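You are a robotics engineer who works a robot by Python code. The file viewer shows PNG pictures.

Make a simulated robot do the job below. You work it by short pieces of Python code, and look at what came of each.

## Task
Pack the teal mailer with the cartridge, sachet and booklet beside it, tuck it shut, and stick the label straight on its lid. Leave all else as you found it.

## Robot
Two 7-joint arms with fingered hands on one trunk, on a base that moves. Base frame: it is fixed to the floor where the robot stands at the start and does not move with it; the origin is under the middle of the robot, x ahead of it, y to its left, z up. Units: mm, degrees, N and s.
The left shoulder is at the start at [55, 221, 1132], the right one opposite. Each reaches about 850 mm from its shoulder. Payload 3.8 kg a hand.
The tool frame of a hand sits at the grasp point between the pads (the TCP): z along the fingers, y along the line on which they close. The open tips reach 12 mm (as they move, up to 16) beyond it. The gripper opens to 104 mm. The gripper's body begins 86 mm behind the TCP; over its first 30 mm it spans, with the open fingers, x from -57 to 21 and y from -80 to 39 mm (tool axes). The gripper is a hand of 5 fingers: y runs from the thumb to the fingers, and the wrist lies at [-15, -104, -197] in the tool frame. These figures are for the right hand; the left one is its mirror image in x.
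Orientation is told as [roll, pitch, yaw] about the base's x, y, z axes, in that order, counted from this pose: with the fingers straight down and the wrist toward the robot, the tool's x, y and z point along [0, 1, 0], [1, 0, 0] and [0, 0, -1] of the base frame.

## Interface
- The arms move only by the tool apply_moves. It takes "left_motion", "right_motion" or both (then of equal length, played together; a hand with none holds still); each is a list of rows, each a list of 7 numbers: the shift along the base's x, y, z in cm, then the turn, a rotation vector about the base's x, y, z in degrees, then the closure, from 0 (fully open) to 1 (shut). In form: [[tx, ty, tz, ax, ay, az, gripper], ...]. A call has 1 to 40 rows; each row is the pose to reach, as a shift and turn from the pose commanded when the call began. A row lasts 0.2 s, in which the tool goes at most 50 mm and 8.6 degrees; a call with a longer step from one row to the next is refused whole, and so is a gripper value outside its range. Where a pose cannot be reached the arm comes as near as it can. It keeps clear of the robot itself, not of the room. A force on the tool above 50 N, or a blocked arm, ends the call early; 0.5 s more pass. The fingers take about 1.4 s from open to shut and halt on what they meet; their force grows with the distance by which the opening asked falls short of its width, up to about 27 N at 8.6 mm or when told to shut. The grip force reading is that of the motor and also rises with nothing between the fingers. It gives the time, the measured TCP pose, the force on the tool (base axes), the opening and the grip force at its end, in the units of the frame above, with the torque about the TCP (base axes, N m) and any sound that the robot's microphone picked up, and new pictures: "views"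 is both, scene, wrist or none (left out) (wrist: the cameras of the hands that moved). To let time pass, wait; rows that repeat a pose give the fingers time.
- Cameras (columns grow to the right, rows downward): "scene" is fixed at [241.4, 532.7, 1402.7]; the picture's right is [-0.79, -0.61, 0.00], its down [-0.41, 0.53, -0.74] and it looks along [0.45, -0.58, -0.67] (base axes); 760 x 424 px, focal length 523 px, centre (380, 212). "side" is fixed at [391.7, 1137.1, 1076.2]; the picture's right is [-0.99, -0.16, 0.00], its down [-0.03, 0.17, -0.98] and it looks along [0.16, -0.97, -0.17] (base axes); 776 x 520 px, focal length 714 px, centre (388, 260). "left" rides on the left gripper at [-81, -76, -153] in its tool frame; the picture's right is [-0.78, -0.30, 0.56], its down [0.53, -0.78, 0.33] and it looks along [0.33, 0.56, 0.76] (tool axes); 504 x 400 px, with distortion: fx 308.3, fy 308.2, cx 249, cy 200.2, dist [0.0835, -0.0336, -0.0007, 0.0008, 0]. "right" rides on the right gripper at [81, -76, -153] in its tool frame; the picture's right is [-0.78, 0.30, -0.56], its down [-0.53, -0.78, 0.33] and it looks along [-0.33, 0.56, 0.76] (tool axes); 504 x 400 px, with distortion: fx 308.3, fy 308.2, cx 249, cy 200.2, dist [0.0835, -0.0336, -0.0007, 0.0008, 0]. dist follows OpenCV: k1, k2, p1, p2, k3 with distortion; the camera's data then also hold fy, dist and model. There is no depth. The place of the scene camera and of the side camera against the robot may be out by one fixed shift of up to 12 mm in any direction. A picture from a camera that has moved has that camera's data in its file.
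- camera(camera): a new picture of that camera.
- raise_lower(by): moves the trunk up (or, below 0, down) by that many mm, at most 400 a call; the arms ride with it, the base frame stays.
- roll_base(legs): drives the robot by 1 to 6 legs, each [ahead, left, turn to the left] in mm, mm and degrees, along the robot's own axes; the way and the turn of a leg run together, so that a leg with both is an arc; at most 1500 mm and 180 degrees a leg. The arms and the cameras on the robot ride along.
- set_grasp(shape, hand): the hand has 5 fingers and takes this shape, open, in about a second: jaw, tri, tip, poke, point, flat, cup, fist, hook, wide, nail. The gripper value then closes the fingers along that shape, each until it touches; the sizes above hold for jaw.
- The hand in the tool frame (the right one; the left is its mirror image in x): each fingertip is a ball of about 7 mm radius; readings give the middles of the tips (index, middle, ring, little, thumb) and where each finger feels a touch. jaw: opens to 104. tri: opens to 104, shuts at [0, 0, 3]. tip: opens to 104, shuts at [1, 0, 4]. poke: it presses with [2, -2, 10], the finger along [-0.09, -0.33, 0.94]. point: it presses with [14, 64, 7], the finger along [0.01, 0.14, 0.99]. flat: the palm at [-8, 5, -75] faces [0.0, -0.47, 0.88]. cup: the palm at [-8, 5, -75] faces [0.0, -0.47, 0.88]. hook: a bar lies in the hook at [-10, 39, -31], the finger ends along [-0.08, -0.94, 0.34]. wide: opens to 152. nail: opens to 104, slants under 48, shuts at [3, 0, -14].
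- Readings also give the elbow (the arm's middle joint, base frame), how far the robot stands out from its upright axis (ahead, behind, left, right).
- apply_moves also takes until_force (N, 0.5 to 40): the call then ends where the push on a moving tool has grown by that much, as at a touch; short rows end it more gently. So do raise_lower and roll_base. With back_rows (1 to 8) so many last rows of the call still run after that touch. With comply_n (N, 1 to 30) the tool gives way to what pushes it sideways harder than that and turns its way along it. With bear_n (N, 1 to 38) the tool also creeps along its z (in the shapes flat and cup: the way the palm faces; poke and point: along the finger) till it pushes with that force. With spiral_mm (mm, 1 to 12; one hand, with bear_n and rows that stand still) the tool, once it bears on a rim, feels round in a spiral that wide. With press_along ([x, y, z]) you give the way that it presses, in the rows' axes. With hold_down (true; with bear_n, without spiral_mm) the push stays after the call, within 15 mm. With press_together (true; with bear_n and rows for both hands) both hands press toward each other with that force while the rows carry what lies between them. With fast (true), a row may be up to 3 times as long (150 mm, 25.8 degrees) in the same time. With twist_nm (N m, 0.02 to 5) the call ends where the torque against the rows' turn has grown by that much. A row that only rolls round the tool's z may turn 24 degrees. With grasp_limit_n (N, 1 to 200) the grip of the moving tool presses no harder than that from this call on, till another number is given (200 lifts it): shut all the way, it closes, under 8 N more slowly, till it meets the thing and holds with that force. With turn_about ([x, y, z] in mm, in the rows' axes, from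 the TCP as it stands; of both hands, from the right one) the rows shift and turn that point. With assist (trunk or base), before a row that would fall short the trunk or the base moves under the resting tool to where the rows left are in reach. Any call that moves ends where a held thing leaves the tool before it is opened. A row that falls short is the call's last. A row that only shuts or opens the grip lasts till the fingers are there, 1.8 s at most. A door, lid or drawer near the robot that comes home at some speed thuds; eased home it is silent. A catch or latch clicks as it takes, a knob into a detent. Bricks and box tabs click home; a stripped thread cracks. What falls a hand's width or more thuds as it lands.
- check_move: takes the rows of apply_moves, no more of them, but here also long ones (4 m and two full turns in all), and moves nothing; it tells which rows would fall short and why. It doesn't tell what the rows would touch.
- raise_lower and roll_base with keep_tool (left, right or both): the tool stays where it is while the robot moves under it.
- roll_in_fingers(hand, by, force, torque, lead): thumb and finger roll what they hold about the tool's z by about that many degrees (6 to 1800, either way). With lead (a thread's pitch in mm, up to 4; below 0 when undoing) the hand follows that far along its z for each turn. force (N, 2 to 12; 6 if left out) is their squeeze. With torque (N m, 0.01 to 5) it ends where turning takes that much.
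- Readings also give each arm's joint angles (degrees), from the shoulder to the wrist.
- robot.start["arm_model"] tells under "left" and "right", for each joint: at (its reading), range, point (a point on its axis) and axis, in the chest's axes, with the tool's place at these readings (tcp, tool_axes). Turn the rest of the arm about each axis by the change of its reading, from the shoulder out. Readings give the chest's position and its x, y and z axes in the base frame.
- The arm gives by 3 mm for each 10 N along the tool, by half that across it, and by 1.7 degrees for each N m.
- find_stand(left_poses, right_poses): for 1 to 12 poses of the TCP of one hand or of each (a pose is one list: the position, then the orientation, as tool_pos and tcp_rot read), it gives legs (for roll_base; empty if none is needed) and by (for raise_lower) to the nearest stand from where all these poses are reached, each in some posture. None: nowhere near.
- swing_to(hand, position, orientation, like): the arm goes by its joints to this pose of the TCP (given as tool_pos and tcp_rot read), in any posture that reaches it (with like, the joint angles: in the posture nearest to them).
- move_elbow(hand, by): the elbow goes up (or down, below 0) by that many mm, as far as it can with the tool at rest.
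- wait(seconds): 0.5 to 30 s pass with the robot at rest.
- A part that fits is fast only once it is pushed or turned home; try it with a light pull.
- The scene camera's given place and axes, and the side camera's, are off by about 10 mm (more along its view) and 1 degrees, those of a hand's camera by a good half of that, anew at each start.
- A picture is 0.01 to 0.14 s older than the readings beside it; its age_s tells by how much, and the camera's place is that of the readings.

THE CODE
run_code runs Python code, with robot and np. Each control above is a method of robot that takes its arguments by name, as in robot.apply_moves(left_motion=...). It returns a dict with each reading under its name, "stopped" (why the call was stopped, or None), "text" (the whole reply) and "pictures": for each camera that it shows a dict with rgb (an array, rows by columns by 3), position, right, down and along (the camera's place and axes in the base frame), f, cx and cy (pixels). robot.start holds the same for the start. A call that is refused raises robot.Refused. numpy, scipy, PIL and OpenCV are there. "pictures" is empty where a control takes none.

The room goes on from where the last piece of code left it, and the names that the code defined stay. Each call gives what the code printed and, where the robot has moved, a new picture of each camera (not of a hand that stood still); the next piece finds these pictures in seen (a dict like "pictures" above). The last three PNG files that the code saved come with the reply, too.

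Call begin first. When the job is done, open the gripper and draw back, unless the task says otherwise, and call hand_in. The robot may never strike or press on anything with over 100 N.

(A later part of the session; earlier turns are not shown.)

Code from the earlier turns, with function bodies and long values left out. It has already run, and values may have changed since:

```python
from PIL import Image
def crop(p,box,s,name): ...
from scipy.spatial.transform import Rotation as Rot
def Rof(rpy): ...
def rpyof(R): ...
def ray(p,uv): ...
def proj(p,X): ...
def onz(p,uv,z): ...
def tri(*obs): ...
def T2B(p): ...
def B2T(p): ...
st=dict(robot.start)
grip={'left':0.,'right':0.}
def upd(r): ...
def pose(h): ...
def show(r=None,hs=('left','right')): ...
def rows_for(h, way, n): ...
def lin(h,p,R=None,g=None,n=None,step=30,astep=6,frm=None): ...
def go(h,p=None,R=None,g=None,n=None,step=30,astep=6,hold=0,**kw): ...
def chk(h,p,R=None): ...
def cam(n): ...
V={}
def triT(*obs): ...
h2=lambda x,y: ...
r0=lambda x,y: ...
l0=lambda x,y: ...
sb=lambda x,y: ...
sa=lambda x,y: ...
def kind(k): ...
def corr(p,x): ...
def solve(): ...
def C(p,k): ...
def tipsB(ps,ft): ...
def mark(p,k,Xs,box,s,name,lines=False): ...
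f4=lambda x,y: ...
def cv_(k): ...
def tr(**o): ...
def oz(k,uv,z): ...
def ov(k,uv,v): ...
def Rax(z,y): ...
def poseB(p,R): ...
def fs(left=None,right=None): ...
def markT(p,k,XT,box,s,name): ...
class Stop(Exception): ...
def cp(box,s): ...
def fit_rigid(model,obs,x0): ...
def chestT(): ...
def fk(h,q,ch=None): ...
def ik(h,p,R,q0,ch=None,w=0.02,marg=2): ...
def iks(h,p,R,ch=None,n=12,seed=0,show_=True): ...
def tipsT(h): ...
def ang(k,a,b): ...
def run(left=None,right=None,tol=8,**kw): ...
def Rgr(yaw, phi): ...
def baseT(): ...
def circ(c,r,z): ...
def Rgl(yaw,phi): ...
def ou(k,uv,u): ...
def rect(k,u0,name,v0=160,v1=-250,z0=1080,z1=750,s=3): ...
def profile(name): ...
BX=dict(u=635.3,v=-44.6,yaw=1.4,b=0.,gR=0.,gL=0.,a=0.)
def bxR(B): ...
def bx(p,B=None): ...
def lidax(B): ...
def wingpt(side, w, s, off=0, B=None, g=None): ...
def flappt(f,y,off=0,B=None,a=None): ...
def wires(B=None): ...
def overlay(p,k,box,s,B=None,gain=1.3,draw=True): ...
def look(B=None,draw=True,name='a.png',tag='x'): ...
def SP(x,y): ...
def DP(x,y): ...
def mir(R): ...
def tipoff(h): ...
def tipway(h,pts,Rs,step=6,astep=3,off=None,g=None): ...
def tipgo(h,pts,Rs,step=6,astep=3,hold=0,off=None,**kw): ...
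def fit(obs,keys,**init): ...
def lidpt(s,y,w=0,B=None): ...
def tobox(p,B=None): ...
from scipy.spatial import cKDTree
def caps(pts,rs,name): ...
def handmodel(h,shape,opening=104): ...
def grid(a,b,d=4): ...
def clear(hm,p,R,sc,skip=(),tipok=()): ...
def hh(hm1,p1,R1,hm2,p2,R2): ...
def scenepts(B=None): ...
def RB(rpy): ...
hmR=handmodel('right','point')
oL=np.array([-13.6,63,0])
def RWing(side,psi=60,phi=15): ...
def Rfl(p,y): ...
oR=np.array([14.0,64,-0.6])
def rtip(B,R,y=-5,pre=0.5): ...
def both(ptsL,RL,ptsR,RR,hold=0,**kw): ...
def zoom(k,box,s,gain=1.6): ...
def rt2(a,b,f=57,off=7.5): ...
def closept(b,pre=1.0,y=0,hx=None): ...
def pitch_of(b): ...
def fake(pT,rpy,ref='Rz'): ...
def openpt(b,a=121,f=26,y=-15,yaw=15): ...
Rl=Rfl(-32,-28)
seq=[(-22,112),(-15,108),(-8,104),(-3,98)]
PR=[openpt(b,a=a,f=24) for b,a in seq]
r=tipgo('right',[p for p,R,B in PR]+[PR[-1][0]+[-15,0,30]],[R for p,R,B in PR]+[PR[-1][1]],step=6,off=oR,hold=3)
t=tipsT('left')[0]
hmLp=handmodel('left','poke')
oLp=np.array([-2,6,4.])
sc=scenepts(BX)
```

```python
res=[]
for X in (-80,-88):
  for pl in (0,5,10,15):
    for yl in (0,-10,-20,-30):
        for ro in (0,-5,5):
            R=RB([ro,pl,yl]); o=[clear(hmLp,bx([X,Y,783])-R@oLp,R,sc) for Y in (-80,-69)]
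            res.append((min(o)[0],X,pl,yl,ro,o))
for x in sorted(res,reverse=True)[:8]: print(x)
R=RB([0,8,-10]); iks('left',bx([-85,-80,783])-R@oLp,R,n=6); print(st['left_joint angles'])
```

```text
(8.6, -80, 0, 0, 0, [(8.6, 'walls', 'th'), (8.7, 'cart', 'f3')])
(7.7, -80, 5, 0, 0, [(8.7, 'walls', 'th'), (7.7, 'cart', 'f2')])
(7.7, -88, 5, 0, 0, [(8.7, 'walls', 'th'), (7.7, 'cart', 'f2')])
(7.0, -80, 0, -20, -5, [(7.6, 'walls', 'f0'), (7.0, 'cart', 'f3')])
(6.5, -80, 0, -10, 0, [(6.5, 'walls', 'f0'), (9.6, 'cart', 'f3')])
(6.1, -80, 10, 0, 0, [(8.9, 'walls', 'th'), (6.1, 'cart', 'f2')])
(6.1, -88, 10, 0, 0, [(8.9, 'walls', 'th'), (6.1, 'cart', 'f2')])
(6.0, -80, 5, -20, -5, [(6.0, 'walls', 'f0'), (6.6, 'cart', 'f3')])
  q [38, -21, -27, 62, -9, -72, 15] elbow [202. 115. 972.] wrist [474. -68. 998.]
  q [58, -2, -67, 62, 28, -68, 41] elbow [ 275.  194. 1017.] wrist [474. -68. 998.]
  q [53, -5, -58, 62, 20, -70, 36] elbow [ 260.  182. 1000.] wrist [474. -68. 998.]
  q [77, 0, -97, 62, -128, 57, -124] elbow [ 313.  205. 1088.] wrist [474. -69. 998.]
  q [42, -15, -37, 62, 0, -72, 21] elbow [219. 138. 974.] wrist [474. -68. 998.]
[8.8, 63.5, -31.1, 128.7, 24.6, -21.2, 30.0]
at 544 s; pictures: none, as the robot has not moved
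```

```python
Rp=RB([0,3,0])
p,R_=pose('left')
go('left',[470,90,930],Rof([0,-12,-15]),step=20,astep=6)
upd(robot.set_grasp(shape='poke',hand='left')); grip['left']=0
print(st['left_fingertips'])
pts=[bx([-125,0,900]),bx([-105,-70,875]),bx([-87,-78,850]),bx([-87,-79,795])]
wl=tipway('left',pts,Rp,step=15,astep=5,off=oLp)
c=min(clear(hmLp,a,b,sc) for a,b,g in wl); print(c,len(wl)); print(robot.check_move(left_motion=rows_for('left',wl,len(wl)))['text'][:150])
if c[0]>5:
    run(left=wl+[wl[-1]]*2); print(tobox(tipsT('left')[0]),st['left_fingertips'],st['stands out']); look()
```

```text
left pos [469.1  91.8 928.6] rpy [  0.2 -12.3 -15. ] F [-0.1 -0.5  0.1] open 0.0 gf 0.0 q [30, 36, -39, 129, 16, -79, 39]
[[-0.1, 9.2, 5.6], [9.5, -4.3, -46.1], [26.2, -6.7, -52.3], [37.5, -9.0, -56.5], [-35.7, 40.5, -30.7]]
(5.5, 'wingR', 'f0') 22
every row is in reach
left fingertips at the last pose, as now bent (base frame): [[550.0, 88.0, 794.0], [538.0, 96.0, 846.0], [532.0, 112.0, 852.0], 
left pos [ 538.8 -107.   799.2] rpy [ 0.1  3.  -9.3] F [-0.4 -0.3  0.6] open 0.0 gf 0.0 q [56, -1, -69, 68, 18, -72, 56]
[-100.   -79.9  799.5] [[-3.3, -8.2, 0.1], [8.5, -4.6, -47.8], [24.9, -6.7, -54.4], [37.2, -8.8, -62.1], [-16.1, 9.3, -39.7]] [590.0, 354.0, 334.0, 564.0]
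at 552 s; pictures: scene, left, side, a.png
```

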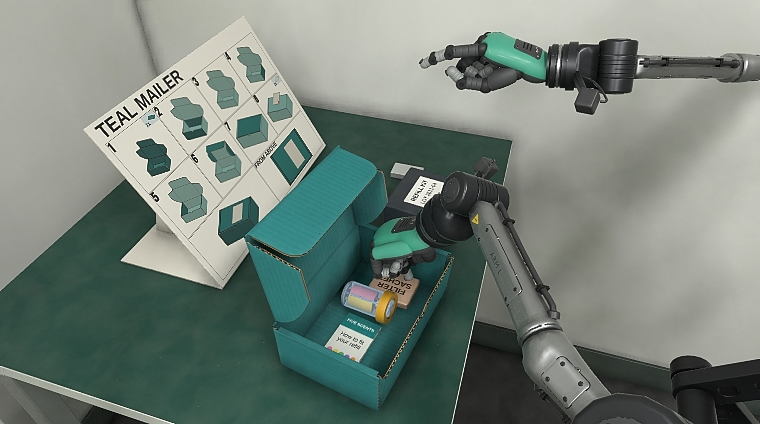

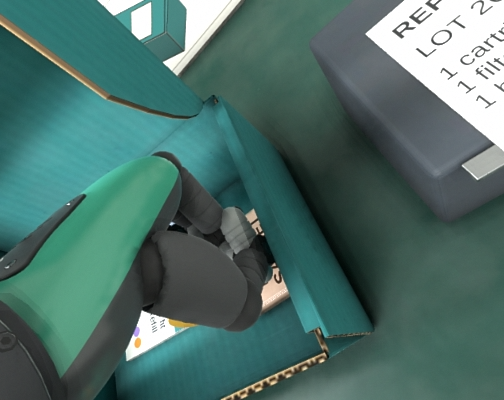

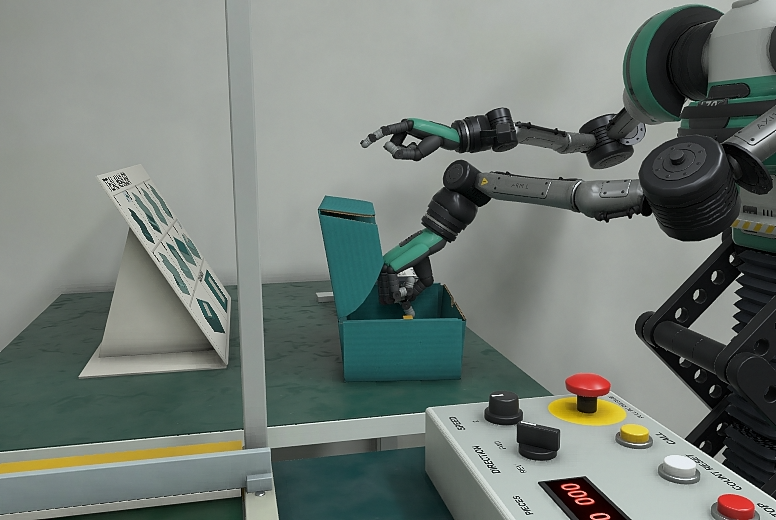

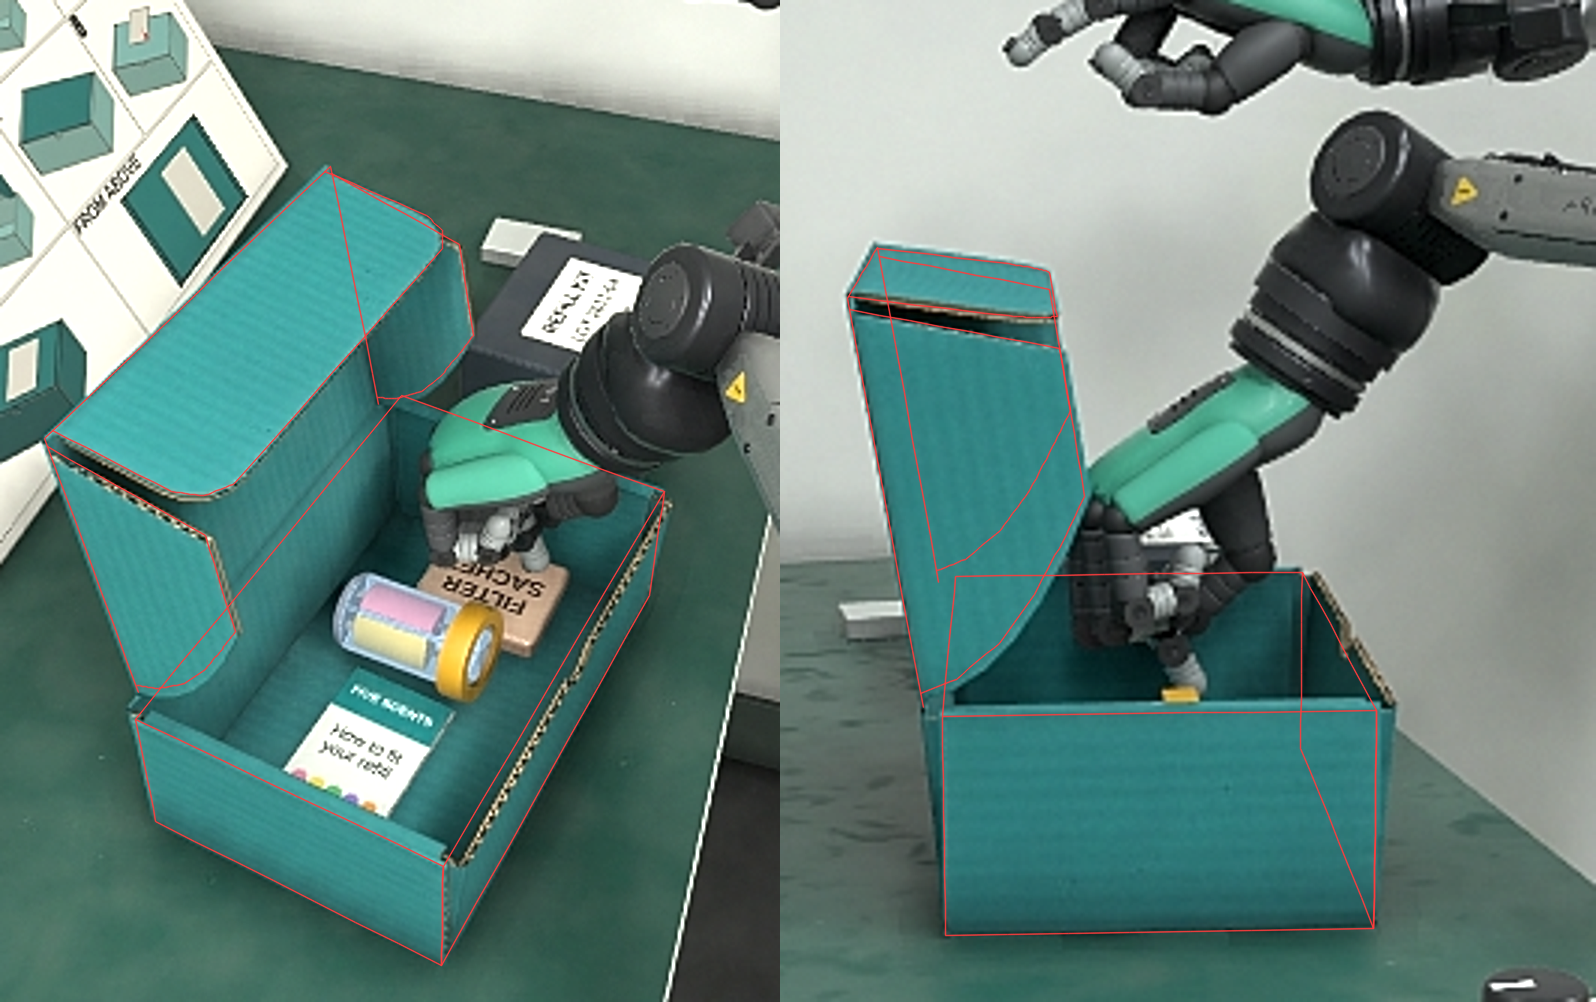

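```python
oLp=np.array(st['left_fingertips'][0])
tipgo('left',[bx([-95,-80,787])],Rp,step=4,off=oLp,hold=2)
p,R_=pose('left')
r=run(left=[(p,R_,0)]*12,bear_n=2,press_along=[0,0,-1])
print(tobox(tipsT('left')[0]),r.get('left_touch'),B2T(r['left_mean force']),r['left_fingertips'][0])
if r.get('left_touch') and r['left_touch'][0] is not None:
    p,R_=pose('left'); ey=bxR(BX)[:,1]
    r=run(left=[(p+ey*1.0*i,R_,0) for i in range(1,12)]+[(p+ey*11,R_,0)]*3,bear_n=2,press_along=[0,0,-1])
    print(tobox(tipsT('left')[0]),r.get('left_touch'),B2T(r['left_mean force']))
look()
```

```text
left pos [ 542.7 -110.9  786.7] rpy [ 0.1  3.1 -9.3] F [ 1.3 -0.3  0.2] open 0.0 gf 0.0 q [58, -2, -72, 65, 20, -69, 57]
  tip [ 534.1 -112.8  787. ] meanF [-0.32, -0.83, -0.33] [594.0, 354.0, 334.0, 564.0]
left pos [ 542.3 -110.   784.6] rpy [ 0.   3.  -9.4] F [-0.9 -0.9  5.3] open 0.0 gf 0.1 q [58, -2, -72, 64, 20, -68, 57]
left_touch [[-6.5, -1.8, 9.4], None, None, None, None]
[-92.5 -81.6 784.2] [[-6.5, -1.8, 9.4], None, None, None, None] [-0.2 -0.   1.9] [-2.6, -4.7, 0.6]
left pos [543.9 -99.5 787. ] rpy [ 0.   3.  -9.4] F [ 0.8 -0.6  2.5] open 0.0 gf 0.0 q [58, 0, -71, 67, 20, -69, 57]
left_touch [[-5.4, 3.5, 9.6], None, None, None, None]
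[-87.7 -70.  783.8] [[-5.4, 3.5, 9.6], None, None, None, None] [ 0.2 -0.5  2.1]
at 560 s; pictures: scene, left, side, a.png
```

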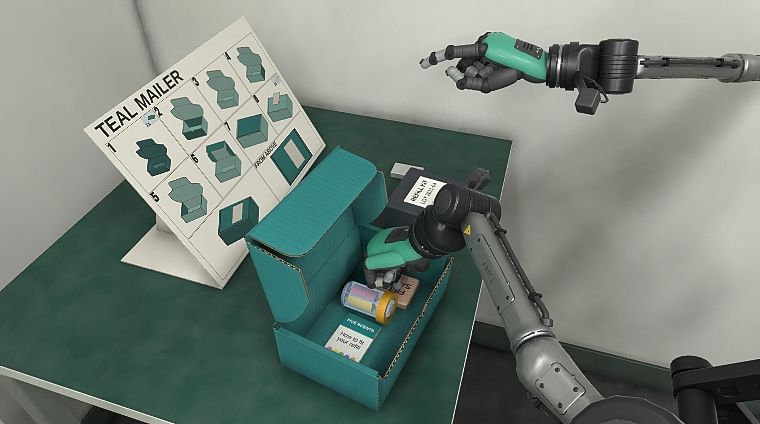

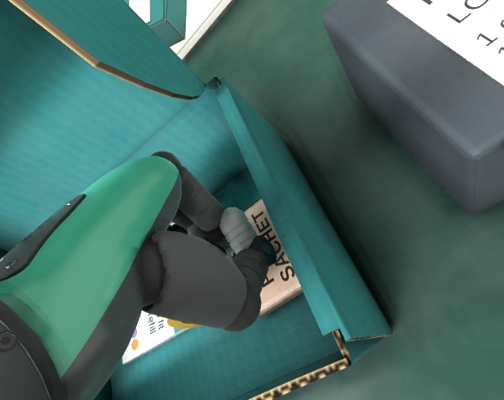

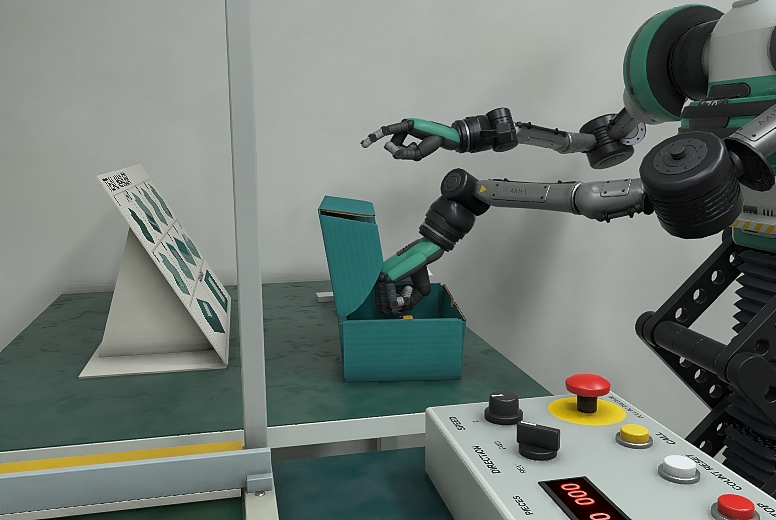

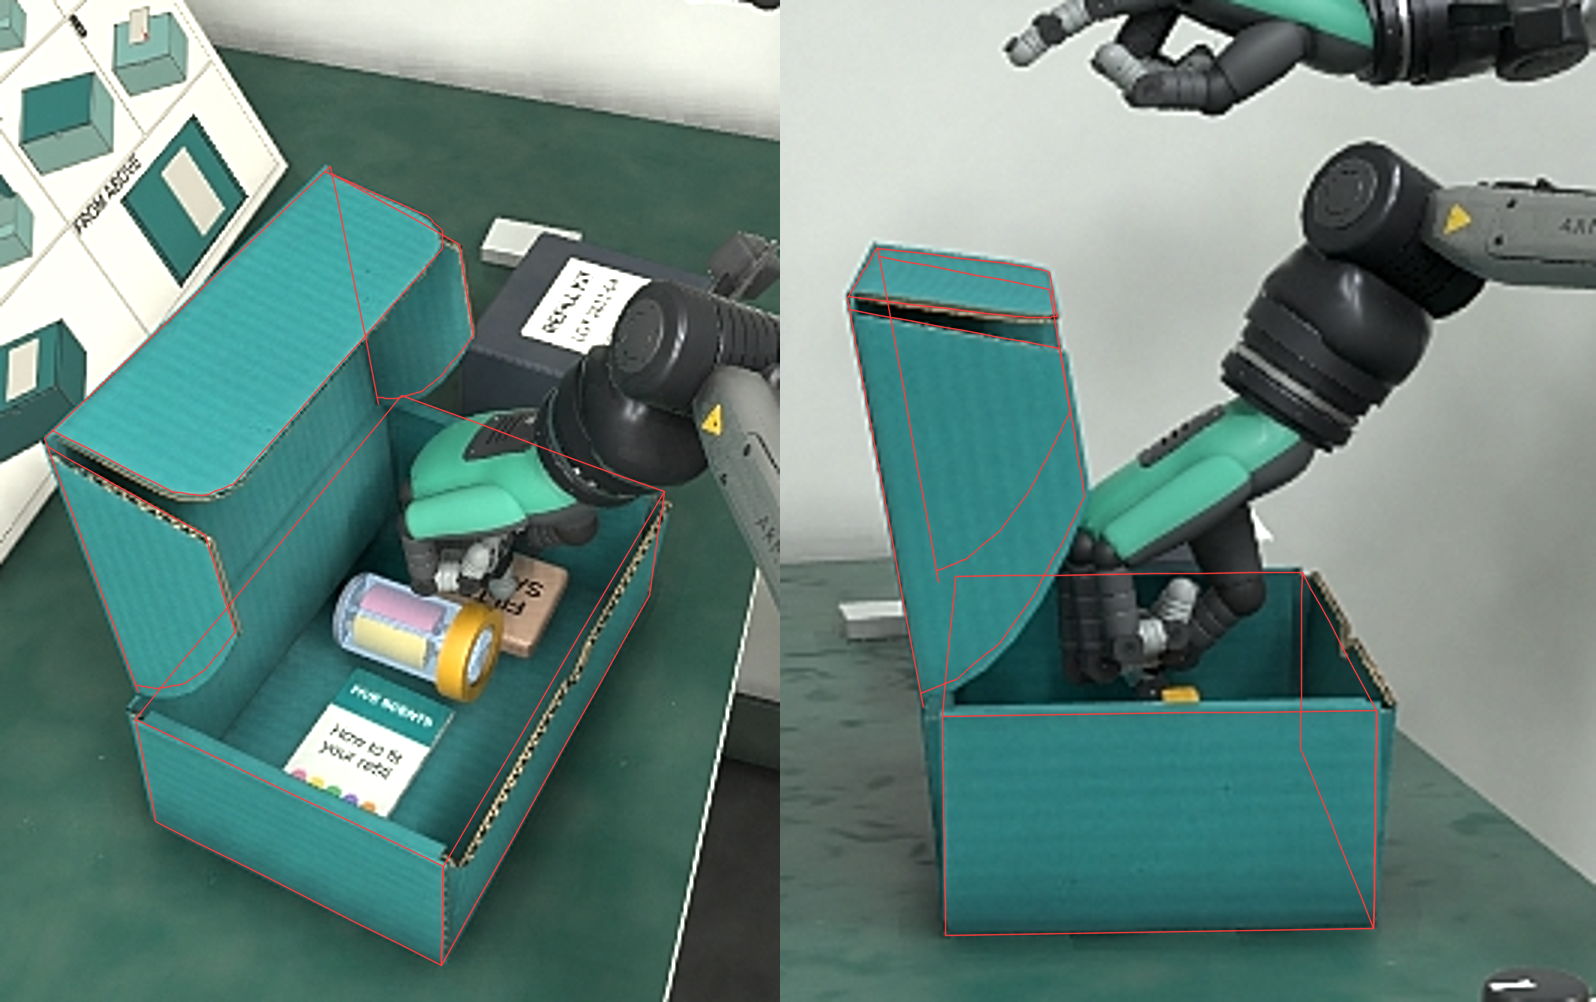

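```python
p,R_=pose('left')
go('left',p+[0,0,20],R_,step=5)
def scn(B=None):
    B=B or BX; O=scenepts(B)
    O['book']=cKDTree(bx([[x,y,770] for x in grid(-97,-35) for y in grid(2,84)],B))
    O['floor']=cKDTree(bx([[x,y,762.5] for x in grid(-148,0,4) for y in grid(-107,107,4)],B))
    O['sach']=cKDTree(bx([[x,y+(x+78)*0.11,z] for x in grid(-112,-45) for y in grid(-97,-44) for z in (768,774)],B))
    return O
sc=scn()
rs=np.random.RandomState(0)
def search(hm,pts_fn,lo,hi,tipok,n=400):
    lo=np.array(lo,float);hi=np.array(hi,float)
    def ev(x): return min(clear(hm,p,R,sc,tipok=tipok) for p,R in pts_fn(x))
    best=None
    for i in range(n):
        x=rs.uniform(lo,hi) if i<n//2 else np.clip(best[1]+rs.randn(len(lo))*(hi-lo)*0.06,lo,hi)
        c=ev(x)
        if best is None or c[0]>best[0][0]: best=(c,x)
    return best[0],best[1].round(1)
hj=handmodel('right','jaw',104); oT=np.array([0,-59,2.5])
def fT(x):
    R=RB(x[:3]); return [(bx([x[3],x[4]+d,782])-R@oT,R) for d in (0,12)]
print('thumb',search(hj,fT,[-30,-6,30,-98,-88],[30,10,110,-75,-65],[('sach',['t4'])]))
for h in ('left','right'):
  for shp in ('jaw','tri','tip'):
    hm=handmodel(h,shp,76)
    def fP(x):
        R=RB(x[:3]); return [(bx([-78,x[3]+d,772])-R@np.array([0,0,3.]),R) for d in (0,11)]
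    print(h,shp,search(hm,fP,[-30,-6,-15,-92],[30,6,25,-52],[('sach',['t0','t1','t2','t3','t4']),('floor',['t0','t1','t2','t4'])],n=200))
```

```text
left pos [545.3 -98.6 806. ] rpy [ 0.1  3.1 -9.3] F [ 0.1 -0.4  0.2] open 0.0 gf 0.0 q [59, 1, -70, 69, 21, -72, 56]
thumb ((10.7, 'floor', 't4'), array([-10.7,  -5.3,  97. , -94.2, -76.5]))
left jaw ((-1.1, 'cart', 't3'), array([ -1.9,  -5.8, -14.1, -81.4]))
left tri ((2.6, 'cart', 'f3'), array([  6. ,   2. ,  -3.6, -73.6]))
left tip ((4.2, 'cart', 'f2'), array([  9.3,  -3.9,  -7.8, -68.2]))
right jaw ((0.3, 'walls', 't3'), array([-23.7,  -0. ,  -6. , -63. ]))
right tri ((3.7, 'walls', 'f3'), array([ -7.5,  -5.7, -15. , -55.1]))
right tip ((5.6, 'walls', 'f3'), array([-18.2,  -4.8,  -4.8, -63.4]))
at 561 s; pictures: scene, left, side
```

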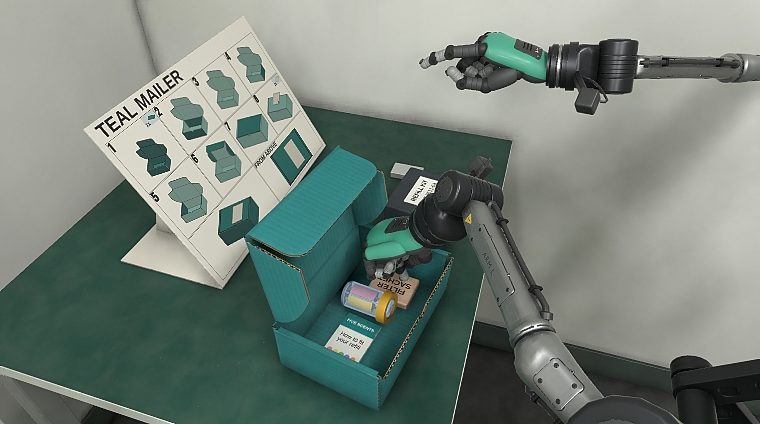

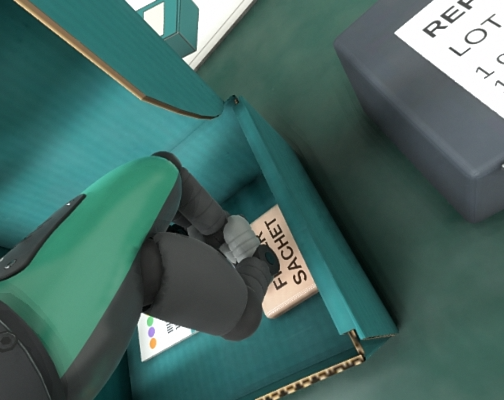

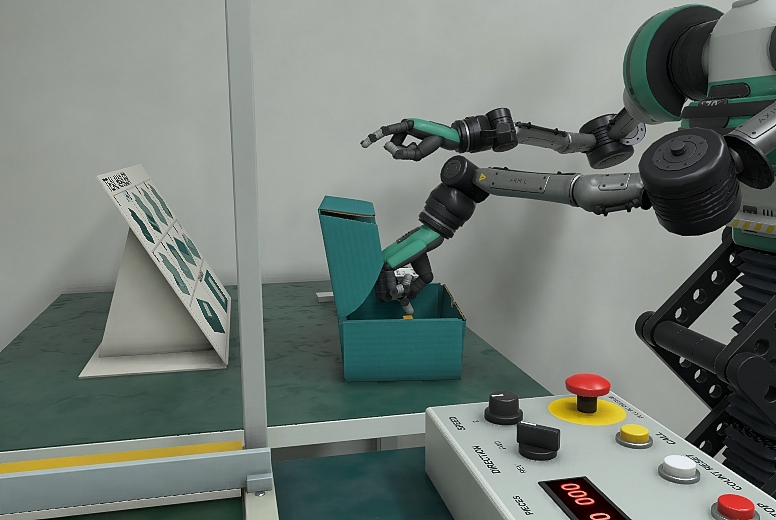

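```python
hmt=handmodel('left','tip',80)
c0=np.array([-78.5,-71,772.]); c1=np.array([-78.5,-65,772.]); Rz7=Rot.from_euler('z',-7,degrees=True).as_matrix()
def fP(x):
    R=RB(x[:3]); g0=np.array([-78.5,x[3],772.]); g1=c1+Rz7@(g0-c0); o=np.array([0,0,3.])
    return [(bx(g0)-R@o,R),(bx(g1)-Rz7@R@o,Rz7@R),(bx(g0+[0,0,30])-R@o,R),(bx(g0+[0,0,60])-R@o,R)]
c,x=search(hmt,fP,[-10,-4,-6,-84],[20,4,12,-58],[('sach',['t0','t4']),('floor',['t0','t4'])],n=300); print(c,x)
PP=fP(x)
tipgo('left',[bx([-98,-70,850]),bx([-120,-60,880]),bx([-180,-20,925])],Rp,step=15,off=oLp)
upd(robot.set_grasp(shape='tip',hand='left')); grip['left']=0
print(st['left_fingertips'],st['left_opening'],st['left_joint angles'])
```

```text
(3.6, 'cart', 'f3') [  6.4  -2.7   0.  -65.7]
left pos [468.5 -32.3 924.5] rpy [ 0.   3.  -9.2] F [0.2 0.6 0.9] open 0.0 gf 0.1 q [59, 17, -64, 106, 27, -95, 59]
  tip [456.4 -35.1 927. ] meanF  [582.0, 354.0, 343.0, 563.0]
[[-0.7, 58.2, 2.2], [8.5, -4.6, -47.8], [24.9, -6.7, -54.4], [37.2, -8.8, -62.1], [-1.5, -55.6, 2.0]] 97.4 [59.3, 16.6, -63.6, 106.3, 27.5, -95.0, 59.1]
at 565 s; pictures: scene, left, side
```

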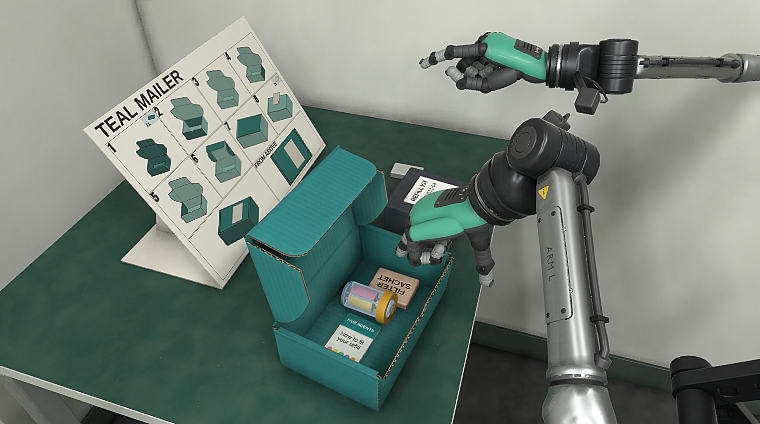

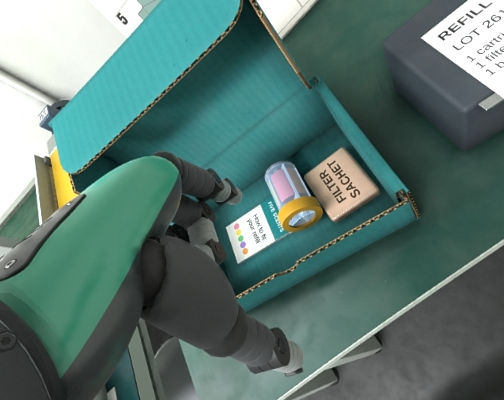

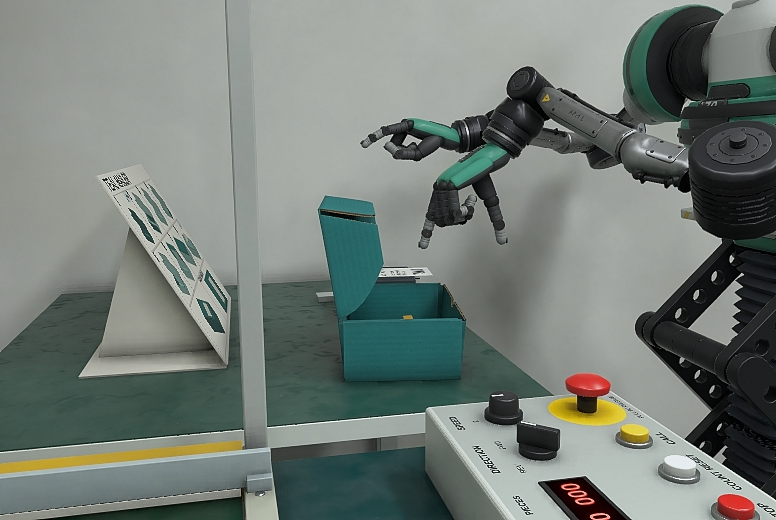

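```python
V['La']=cam('left'); V['Sa']=cam('scene')
a=overlay(V['La'],'left',np.array([260,60,440,240]),5,BX,1.3); b=zoom('Sa',(330,235,465,345),900/110,1.3)
Image.fromarray(np.hstack([a,b[:900]])).save('a.png'); print(a.shape,b.shape)
```

```text
(900, 900, 3) (900, 1104, 3)
at 565 s; pictures: none, as the robot has not moved
```

```python
a=overlay(V['La'],'left',np.array([260,60,440,240]),4.5,BX,1.3); b=zoom('Sa',(345,245,455,355),7,1.3)
Image.fromarray(np.hstack([a[:770],b[:770]])).save('a.png'); print(a.shape,b.shape)
```

```text
(810, 810, 3) (770, 770, 3)
at 565 s; pictures: a.png
```

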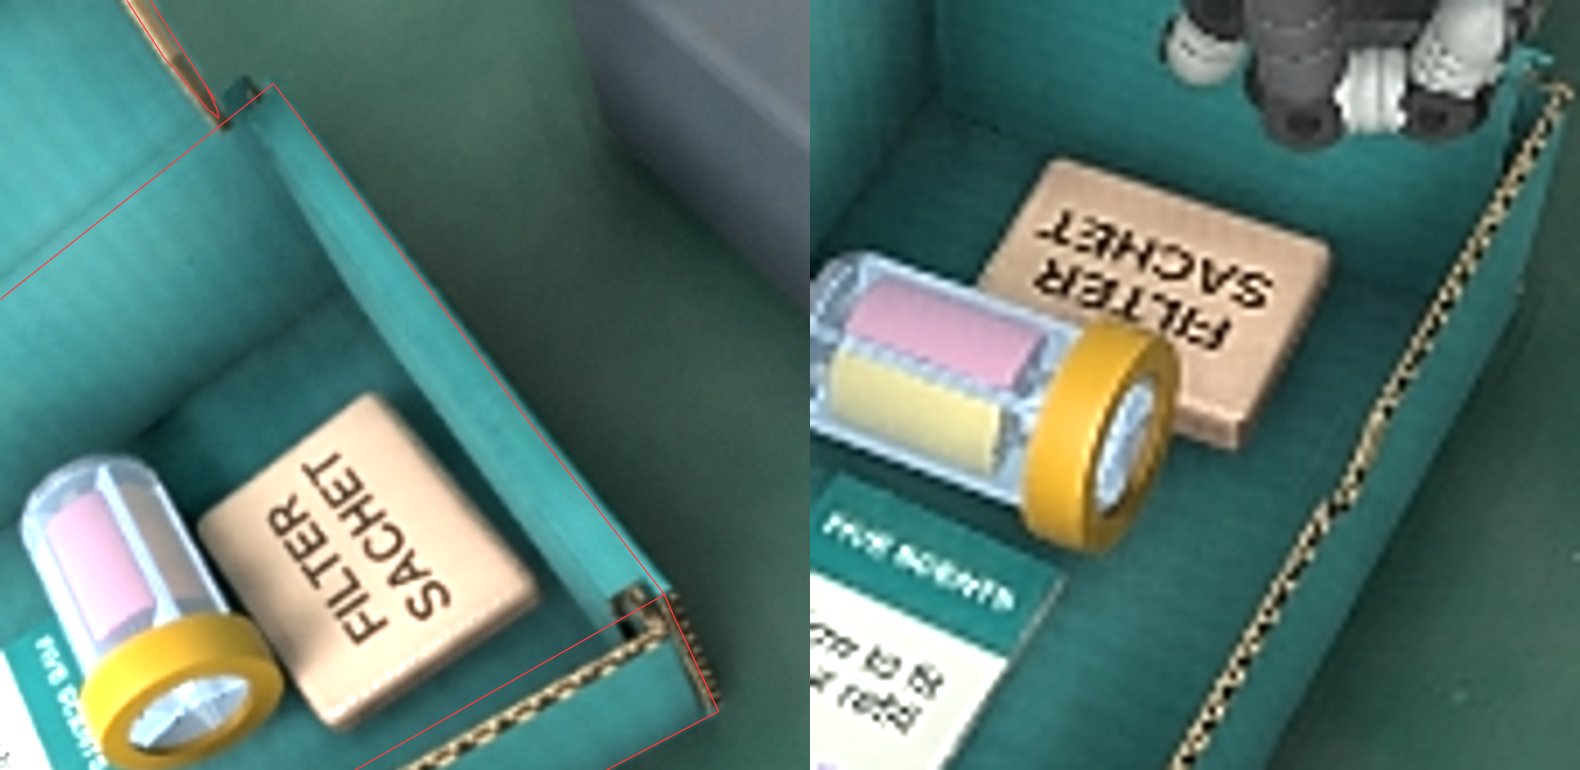

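```python
LP=lambda x,y:(260+(x+.5)/4.5-.5,60+(y+.5)/4.5-.5); S2=lambda x,y:(345+(x-810+.5)/7-.5,245+(y+.5)/7-.5)
for n,a,b in (('BR',LP(372,388),S2(1056,154)),('FR',LP(540,583),S2(1336,247)),('FL',LP(328,716),S2(1243,420))):
    x,e=tr(La=a,Sa=b); print(n,tobox(x),e)
for n,a in (('BL',LP(195,518)),): print(n,tobox(oz('La',a,774)))
for a in (LP(400,350),LP(480,468),LP(575,605)): print('wall foot',tobox(oz('La',a,763)))
for a in (LP(250,122),LP(612,598)): print('wall top inner',tobox(oz('La',a,839)))
for a in (S2(1100,150),S2(1400,290)): print('wall foot S',tobox(oz('Sa',a,763)))
print('cap face',tr(La=LP(190,715),Sa=S2(1125,445)),tobox(tr(La=LP(190,715),Sa=S2(1125,445))[0]))
```

```text
BR [-40.9 -98.9 771.7] [0.1, 0.1]
FR [-109.6 -104.3  771.1] [0.3, 0.3]
FL [-112.4  -48.5  772.5] [0.7, 0.7]
BL [-45.  -44.4 774. ]
wall foot [ -30.7 -109.6  763. ]
wall foot [ -72.2 -108.6  763. ]
wall foot [-114.8 -107.7  763. ]
wall top inner [  -5.8 -109.4  839. ]
wall top inner [-146.3 -111.2  839. ]
wall foot S [ -45.7 -112.2  763. ]
wall foot S [-125.5 -106.1  763. ]
cap face (array([541.7, -51.6, 784.4]), [0.2, 0.2]) [-97.8 -21.5 784.4]
at 565 s; pictures: none, as the robot has not moved
```

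```python
def scn(B=None):
    B=B or BX; O=scenepts(B)
    O['cart']=cKDTree(bx([[x,-21.5+(23 if x<-84 else 19.5)*np.cos(t),785+(23 if x<-84 else 19.5)*np.sin(t)] for x in grid(-99,-28) for t in grid(0,6.28,.17)],B))
    O['book']=cKDTree(bx([[x,y,770] for x in grid(-97,-35) for y in grid(2,74)],B))
    O['floor']=cKDTree(bx([[x,y,762.5] for x in grid(-148,0,4) for y in grid(-107,107,4)],B))
    O['sach']=cKDTree(bx([[x,y+(x+77)*0.07,z] for x in grid(-110,-43) for y in grid(-101,-47) for z in (768,773)],B))
    return O
sc=scn()
c0=np.array([-77,-74,772.]); c1=np.array([-77,-64,772.]); Rz7=Rot.from_euler('z',-4,degrees=True).as_matrix()
def fP(x):
    R=RB(x[:3]); g0=np.array([-77,x[3],771.]); g1=c1+Rz7@(g0-c0); o=np.array([0,0,3.])
    return [(bx(g0)-R@o,R),(bx(g1)-Rz7@R@o,Rz7@R),(bx(g0+[0,0,30])-R@o,R),(bx(g0+[0,0,60])-R@o,R)]
print('L',search(hmt,fP,[-10,-5,-15,-90],[25,5,12,-58],[('sach',['t0','t4']),('floor',['t0','t4'])],n=300))
print('R',search(handmodel('right','tip',80),fP,[-30,-5,-15,-80],[5,5,25,-55],[('sach',['t0','t4']),('floor',['t0','t4'])],n=300))
def fT(x):
    R=RB(x[:3]); return [(bx([x[3],x[4]+d,781+dz])-R@oT,R) for d,dz in ((0,0),(12,0),(0,35),(0,70))]
c,x=search(hj,fT,[-30,-6,40,-90,-90],[30,3,105,-75,-68],[('sach',['t4']),('floor',['t4'])]); print('T',c,x)
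p,R=fT(x)[0]; iks('right',p,R,n=8); print(st['right_joint angles'])
```

```text
L ((0.9, 'cart', 'f2'), array([ 18.1,  -5. , -11.2, -58. ]))
R ((4.4, 'cart', 'th'), array([-27.8,   0.2,  -1.4, -73.9]))
T (13.9, 'book', 't0') [-15.4  -6.   97.6 -84.1 -82.4]
  q [43, 29, -46, 80, -103, 58, 110] elbow [ 214. -333.  986.] wrist [ 505. -179.  972.]
  q [64, 38, -79, 80, -80, 40, 110] elbow [ 250. -368. 1060.] wrist [ 505. -179.  972.]
  q [30, 5, -10, 80, 48, -80, -83] elbow [ 182. -227.  930.] wrist [ 505. -178.  972.]
  q [36, 21, -31, 80, 66, -67, -74] elbow [ 198. -298.  956.] wrist [ 505. -178.  972.]
  q [32, -21, 19, 80, 18, -92, -102] elbow [ 183. -114.  949.] wrist [ 505. -179.  972.]
  q [104, 24, -144, 80, -162, -21, -128] elbow [ 311. -312. 1202.] wrist [ 505. -179.  972.]
[-13.8, 63.5, 8.5, 130.8, -2.7, -35.4, 65.9]
at 565 s; pictures: none, as the robot has not moved
```

```python
go('left',[480,190,960],Rof([0,-20,-15]),step=30,astep=6)
upd(robot.set_grasp(shape='jaw',hand='right')); grip['right']=0
Rt=RB([-15,-4,96])
pts=[np.array([500,-230,1000.]),bx([-125,-82,900]),bx([-90,-82,858]),bx([-84,-82,792])]
Rs=[Rof([-5,-25,40]),Rt,Rt,Rt]
wr=tipway('right',pts,Rs,step=20,astep=6,off=oT)
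hlt=handmodel('left','tip',104)
c=min(clear(hj,a,b,sc,tipok=[('sach',['t4'])]) for a,b,g in wr); print(c,len(wr),min(hh(hlt,*pose('left'),hj,a,b) for a,b,g in wr))
print(robot.check_move(right_motion=rows_for('right',wr,len(wr)))['text'][:150])
n1=len(tipway('right',pts[:2],Rs[:2],step=20,astep=6,off=oT))
if c[0]>5:
    run(right=wr[:n1//2]); print(st['stands out'])
    run(right=wr[n1//2:n1]); print(st['stands out'],st['right_fingertips'])
```

```text
left pos [478.9 188.5 960.2] rpy [  0.  -19.9 -15. ] F [-0.5 -0.1  0.1] open 98.3 gf 0.1 q [41, 72, -48, 135, 28, -53, 56]
(16.1, 'flap', 't2') 23 (148.3, 't0', 'f2')
every row is in reach
right fingertips at the last pose, as now bent (base frame): [[511.0, 195.0, 798.0], [527.0, 199.0, 801.0], [542.0, 204.0, 809.0
right pos [ 536.4 -177.4 1015.1] rpy [ -6.9 -23.6  45.8] F [-0.3  0.  -1.3] open 98.0 gf 0.0 q [45, 68, -37, 115, 78, -40, -10]
[608.0, 354.0, 564.0, 561.0]
right pos [510.1 -50.4 906.2] rpy [-15.1  -3.9  86.4] F [0.2 0.  0.7] open 98.0 gf 0.1 q [55, 42, -54, 101, 79, -60, -47]
[559.0, 354.0, 565.0, 476.0] [[6.1, 59.3, 3.7], [-10.6, 59.4, 4.3], [-27.4, 59.2, 0.2], [-43.1, 57.1, -19.4], [0.2, -59.2, 1.9]]
at 572 s; pictures: scene, right, left, side
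```

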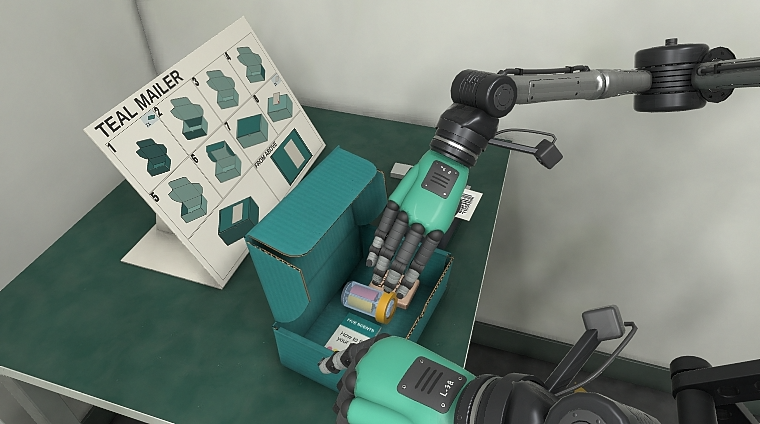

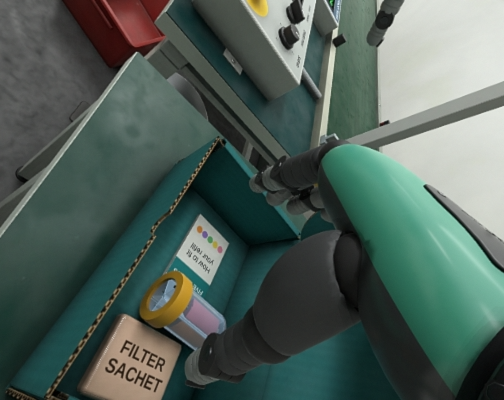

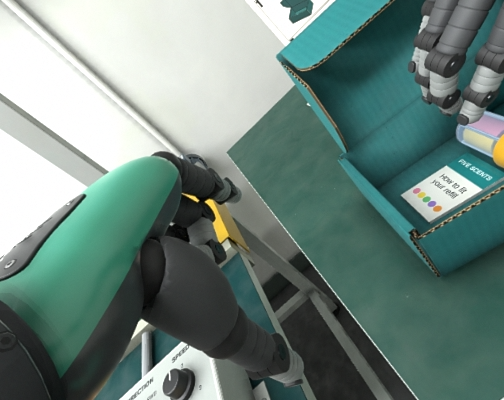

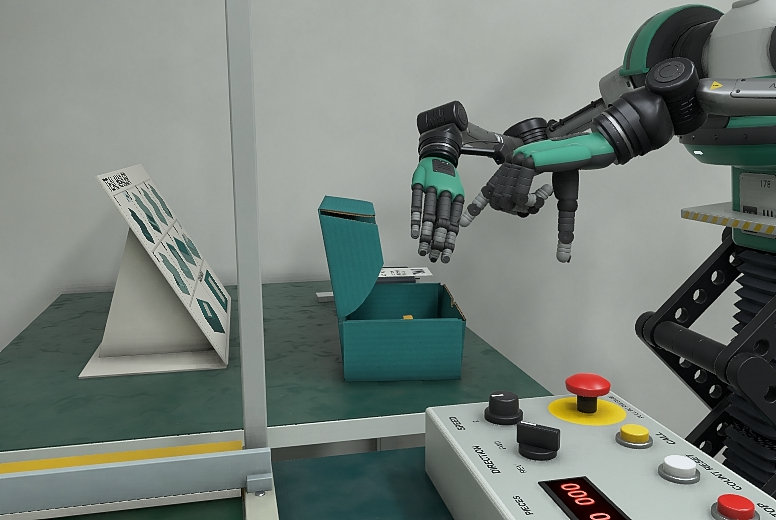

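```python
oT=np.array([0.2,-59.2,1.9])
tipgo('right',[bx([-90,-82,858]),bx([-84,-82,800])],Rt,step=12,off=oT)
tipgo('right',[bx([-84,-82,786])],Rt,step=4,off=oT,hold=2)
p,R_=pose('right')
r=run(right=[(p,R_,0)]*12,bear_n=2,press_along=[0,0,-1])
print(tobox(tipsT('right')[4]),r.get('right_touch'),B2T(r['right_mean force']))
tc=r.get('right_touch')
if tc and tc[4] is not None and all(x is None for x in tc[:4]):
    p,R_=pose('right'); ey=bxR(BX)[:,1]
    r=run(right=[(p+ey*1.0*i,R_,0) for i in range(1,13)]+[(p+ey*12,R_,0)]*3,bear_n=2,press_along=[0,0,-1])
    print(tobox(tipsT('right')[4]),r.get('right_touch'),B2T(r['right_mean force']))
look()
```

```text
right pos [548.2 -53.7 802.7] rpy [-14.9  -3.9  86.9] F [-0.9 -0.3  0. ] open 98.0 gf 0.1 q [51, 34, -57, 82, 81, -53, -63]
  tip [546.5   6.  801.6] meanF  [597.0, 354.0, 565.0, 441.0]
right pos [548.4 -54.3 793.5] rpy [-15.   -3.9  86.9] F [ 0.5  0.9 -0.2] open 98.0 gf 0.0 q [51, 33, -57, 80, 81, -52, -65]
  tip [546.7   5.4 792.4] meanF [0.22, -0.12, 0.62] [597.0, 354.0, 565.0, 440.0]
right pos [548.7 -54.4 789.3] rpy [-15.   -3.8  86.9] F [0.3 0.2 1.7] open 97.6 gf 0.1 q [50, 33, -58, 79, 81, -52, -65]
right_touch [None, None, None, None, [2.6, -63.1, 7.9]]
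[-83.7 -83.1 785.5] [None, None, None, None, [2.6, -63.1, 7.9]] [-0.1  0.1  0.8]
right pos [549.5 -42.  789.1] rpy [-15.   -3.9  86.9] F [-0.3  0.2  0.7] open 93.9 gf 0.1 q [51, 31, -58, 79, 80, -52, -64]
right_touch [None, None, None, None, [3.9, -63.4, 8.8]]
[-86.2 -66.7 784.2] [None, None, None, None, [3.9, -63.4, 8.8]] [-0.1 -0.4  1.3]
at 582 s; pictures: scene, right, side, a.png
```

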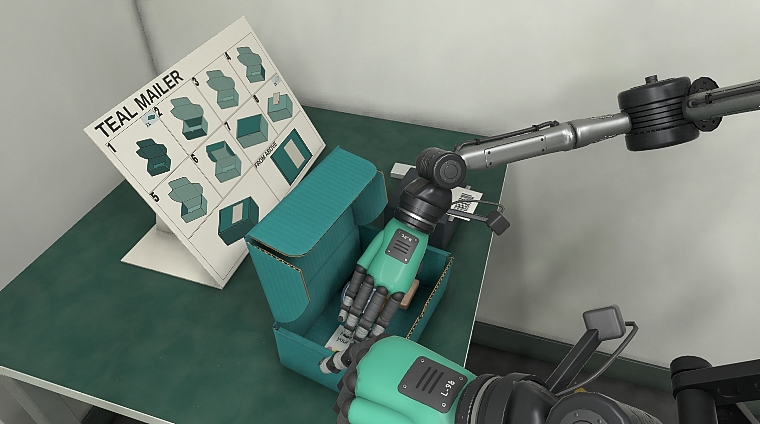

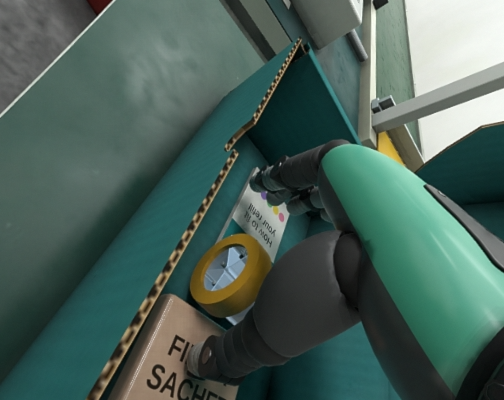

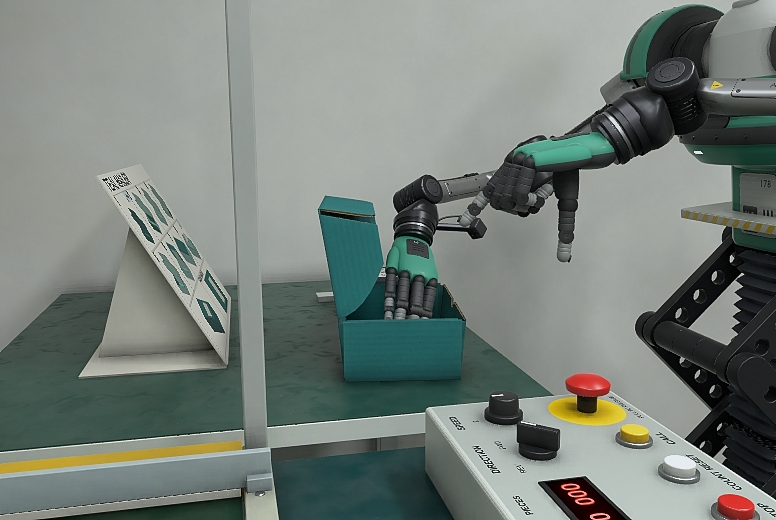

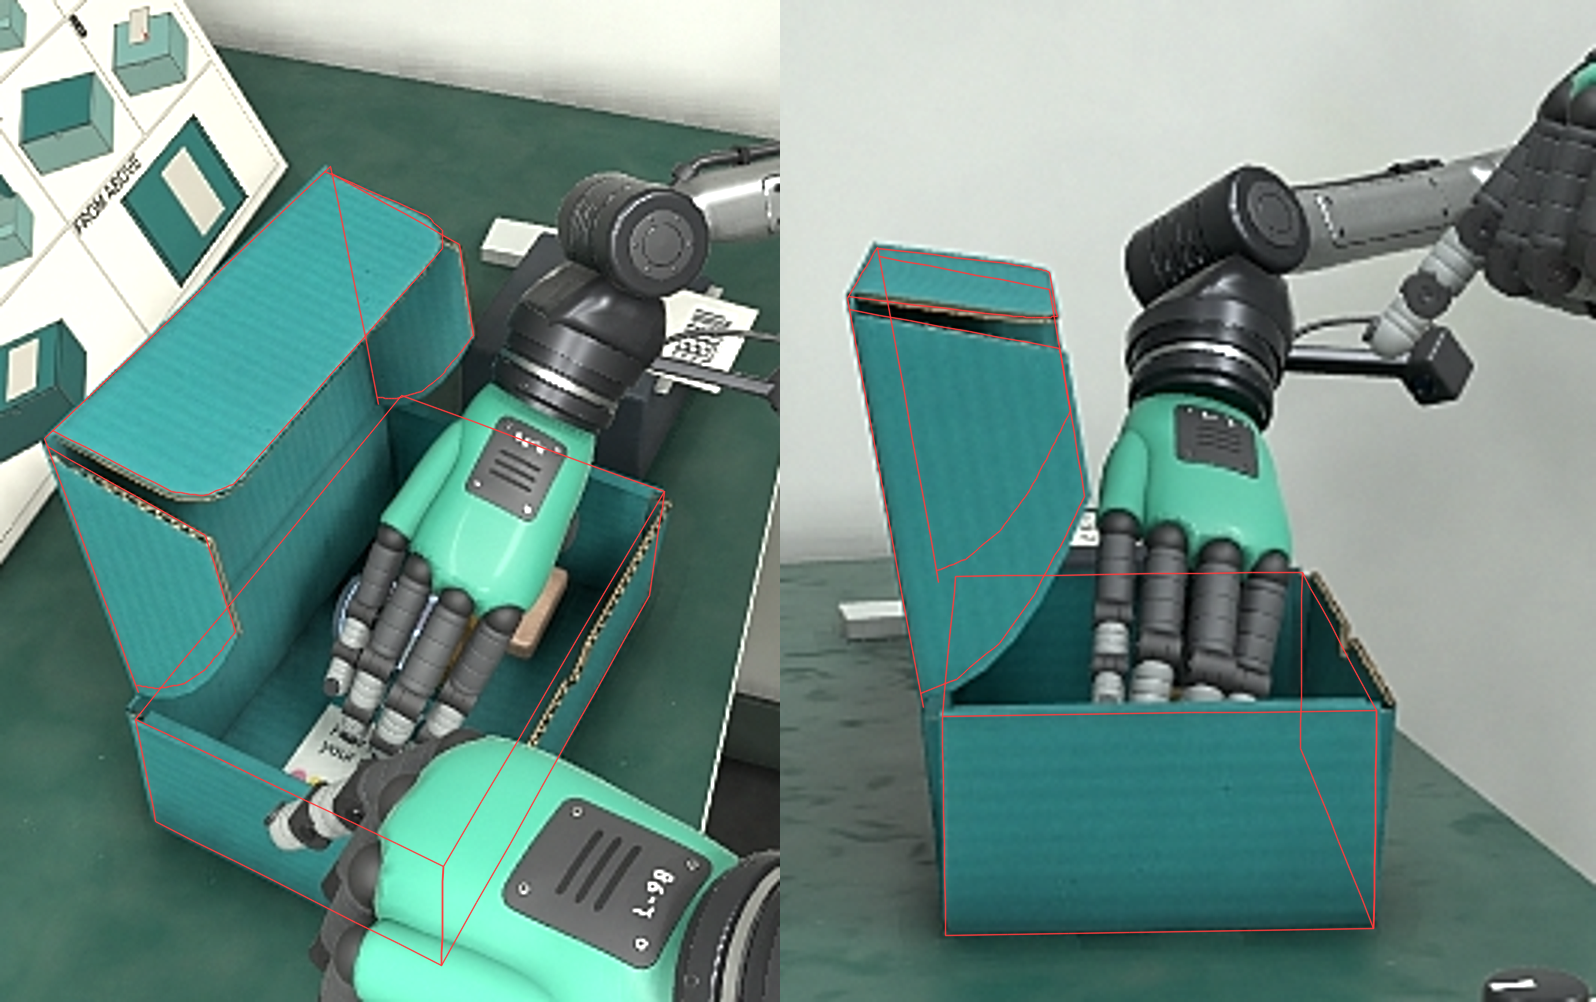

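```python
tipgo('right',[bx([-86,-72,800])],Rt,step=5,off=oT)
def fD(x):
    R=RB(x[:3]); return [(bx(q)-R@oT,R) for q in ([-122,-96,800],[-122,-96,772.5],[-112,-91,772.5],[-101,-82,772.5])]
c,x=search(hj,fD,[-8,-12,78],[10,-6,100],[('sach',['t4']),('floor',['t4']),('walls',['t4'])],n=120); print(c,x)
Rd=RB(x[:3])
w=tipway('right',[bx([-110,-90,803]),bx([-122,-96,795]),bx([-122,-96,780])],Rd,step=6,astep=3,off=oT)
c=min(clear(hj,a,b,sc,tipok=[('sach',['t4']),('floor',['t4'])]) for a,b,g in w); print(c)
if c[0]>1:
    run(right=w+[w[-1]]*2); print(tobox(tipsT('right')[4]),st['right_fingertips']); V['Ra']=cam('right')
```

```text
right pos [551.2 -45.2 806.3] rpy [-15.5  -4.   86.4] F [ 0.   0.6 -0.4] open 97.7 gf 0.1 q [52, 33, -57, 82, 79, -53, -62]
  tip [550.   14.5 805.3] meanF  [600.0, 354.0, 565.0, 437.0]
(4.9, 'walls', 'th') [-6.3 -6.6 78.2]
(3.2, 'walls', 't4')
right pos [526.4 -67.7 787.4] rpy [-6.1 -6.6 69.1] F [-0.4 -0.2 -0.8] open 97.7 gf 0.0 q [45, 38, -55, 88, 74, -48, -41]
[-122.6  -97.5  779.5] [[6.1, 59.3, 3.7], [-10.6, 59.4, 4.3], [-27.4, 59.2, 0.2], [-43.1, 57.1, -19.4], [0.6, -59.4, 1.0]]
at 591 s; pictures: scene, right, side
```

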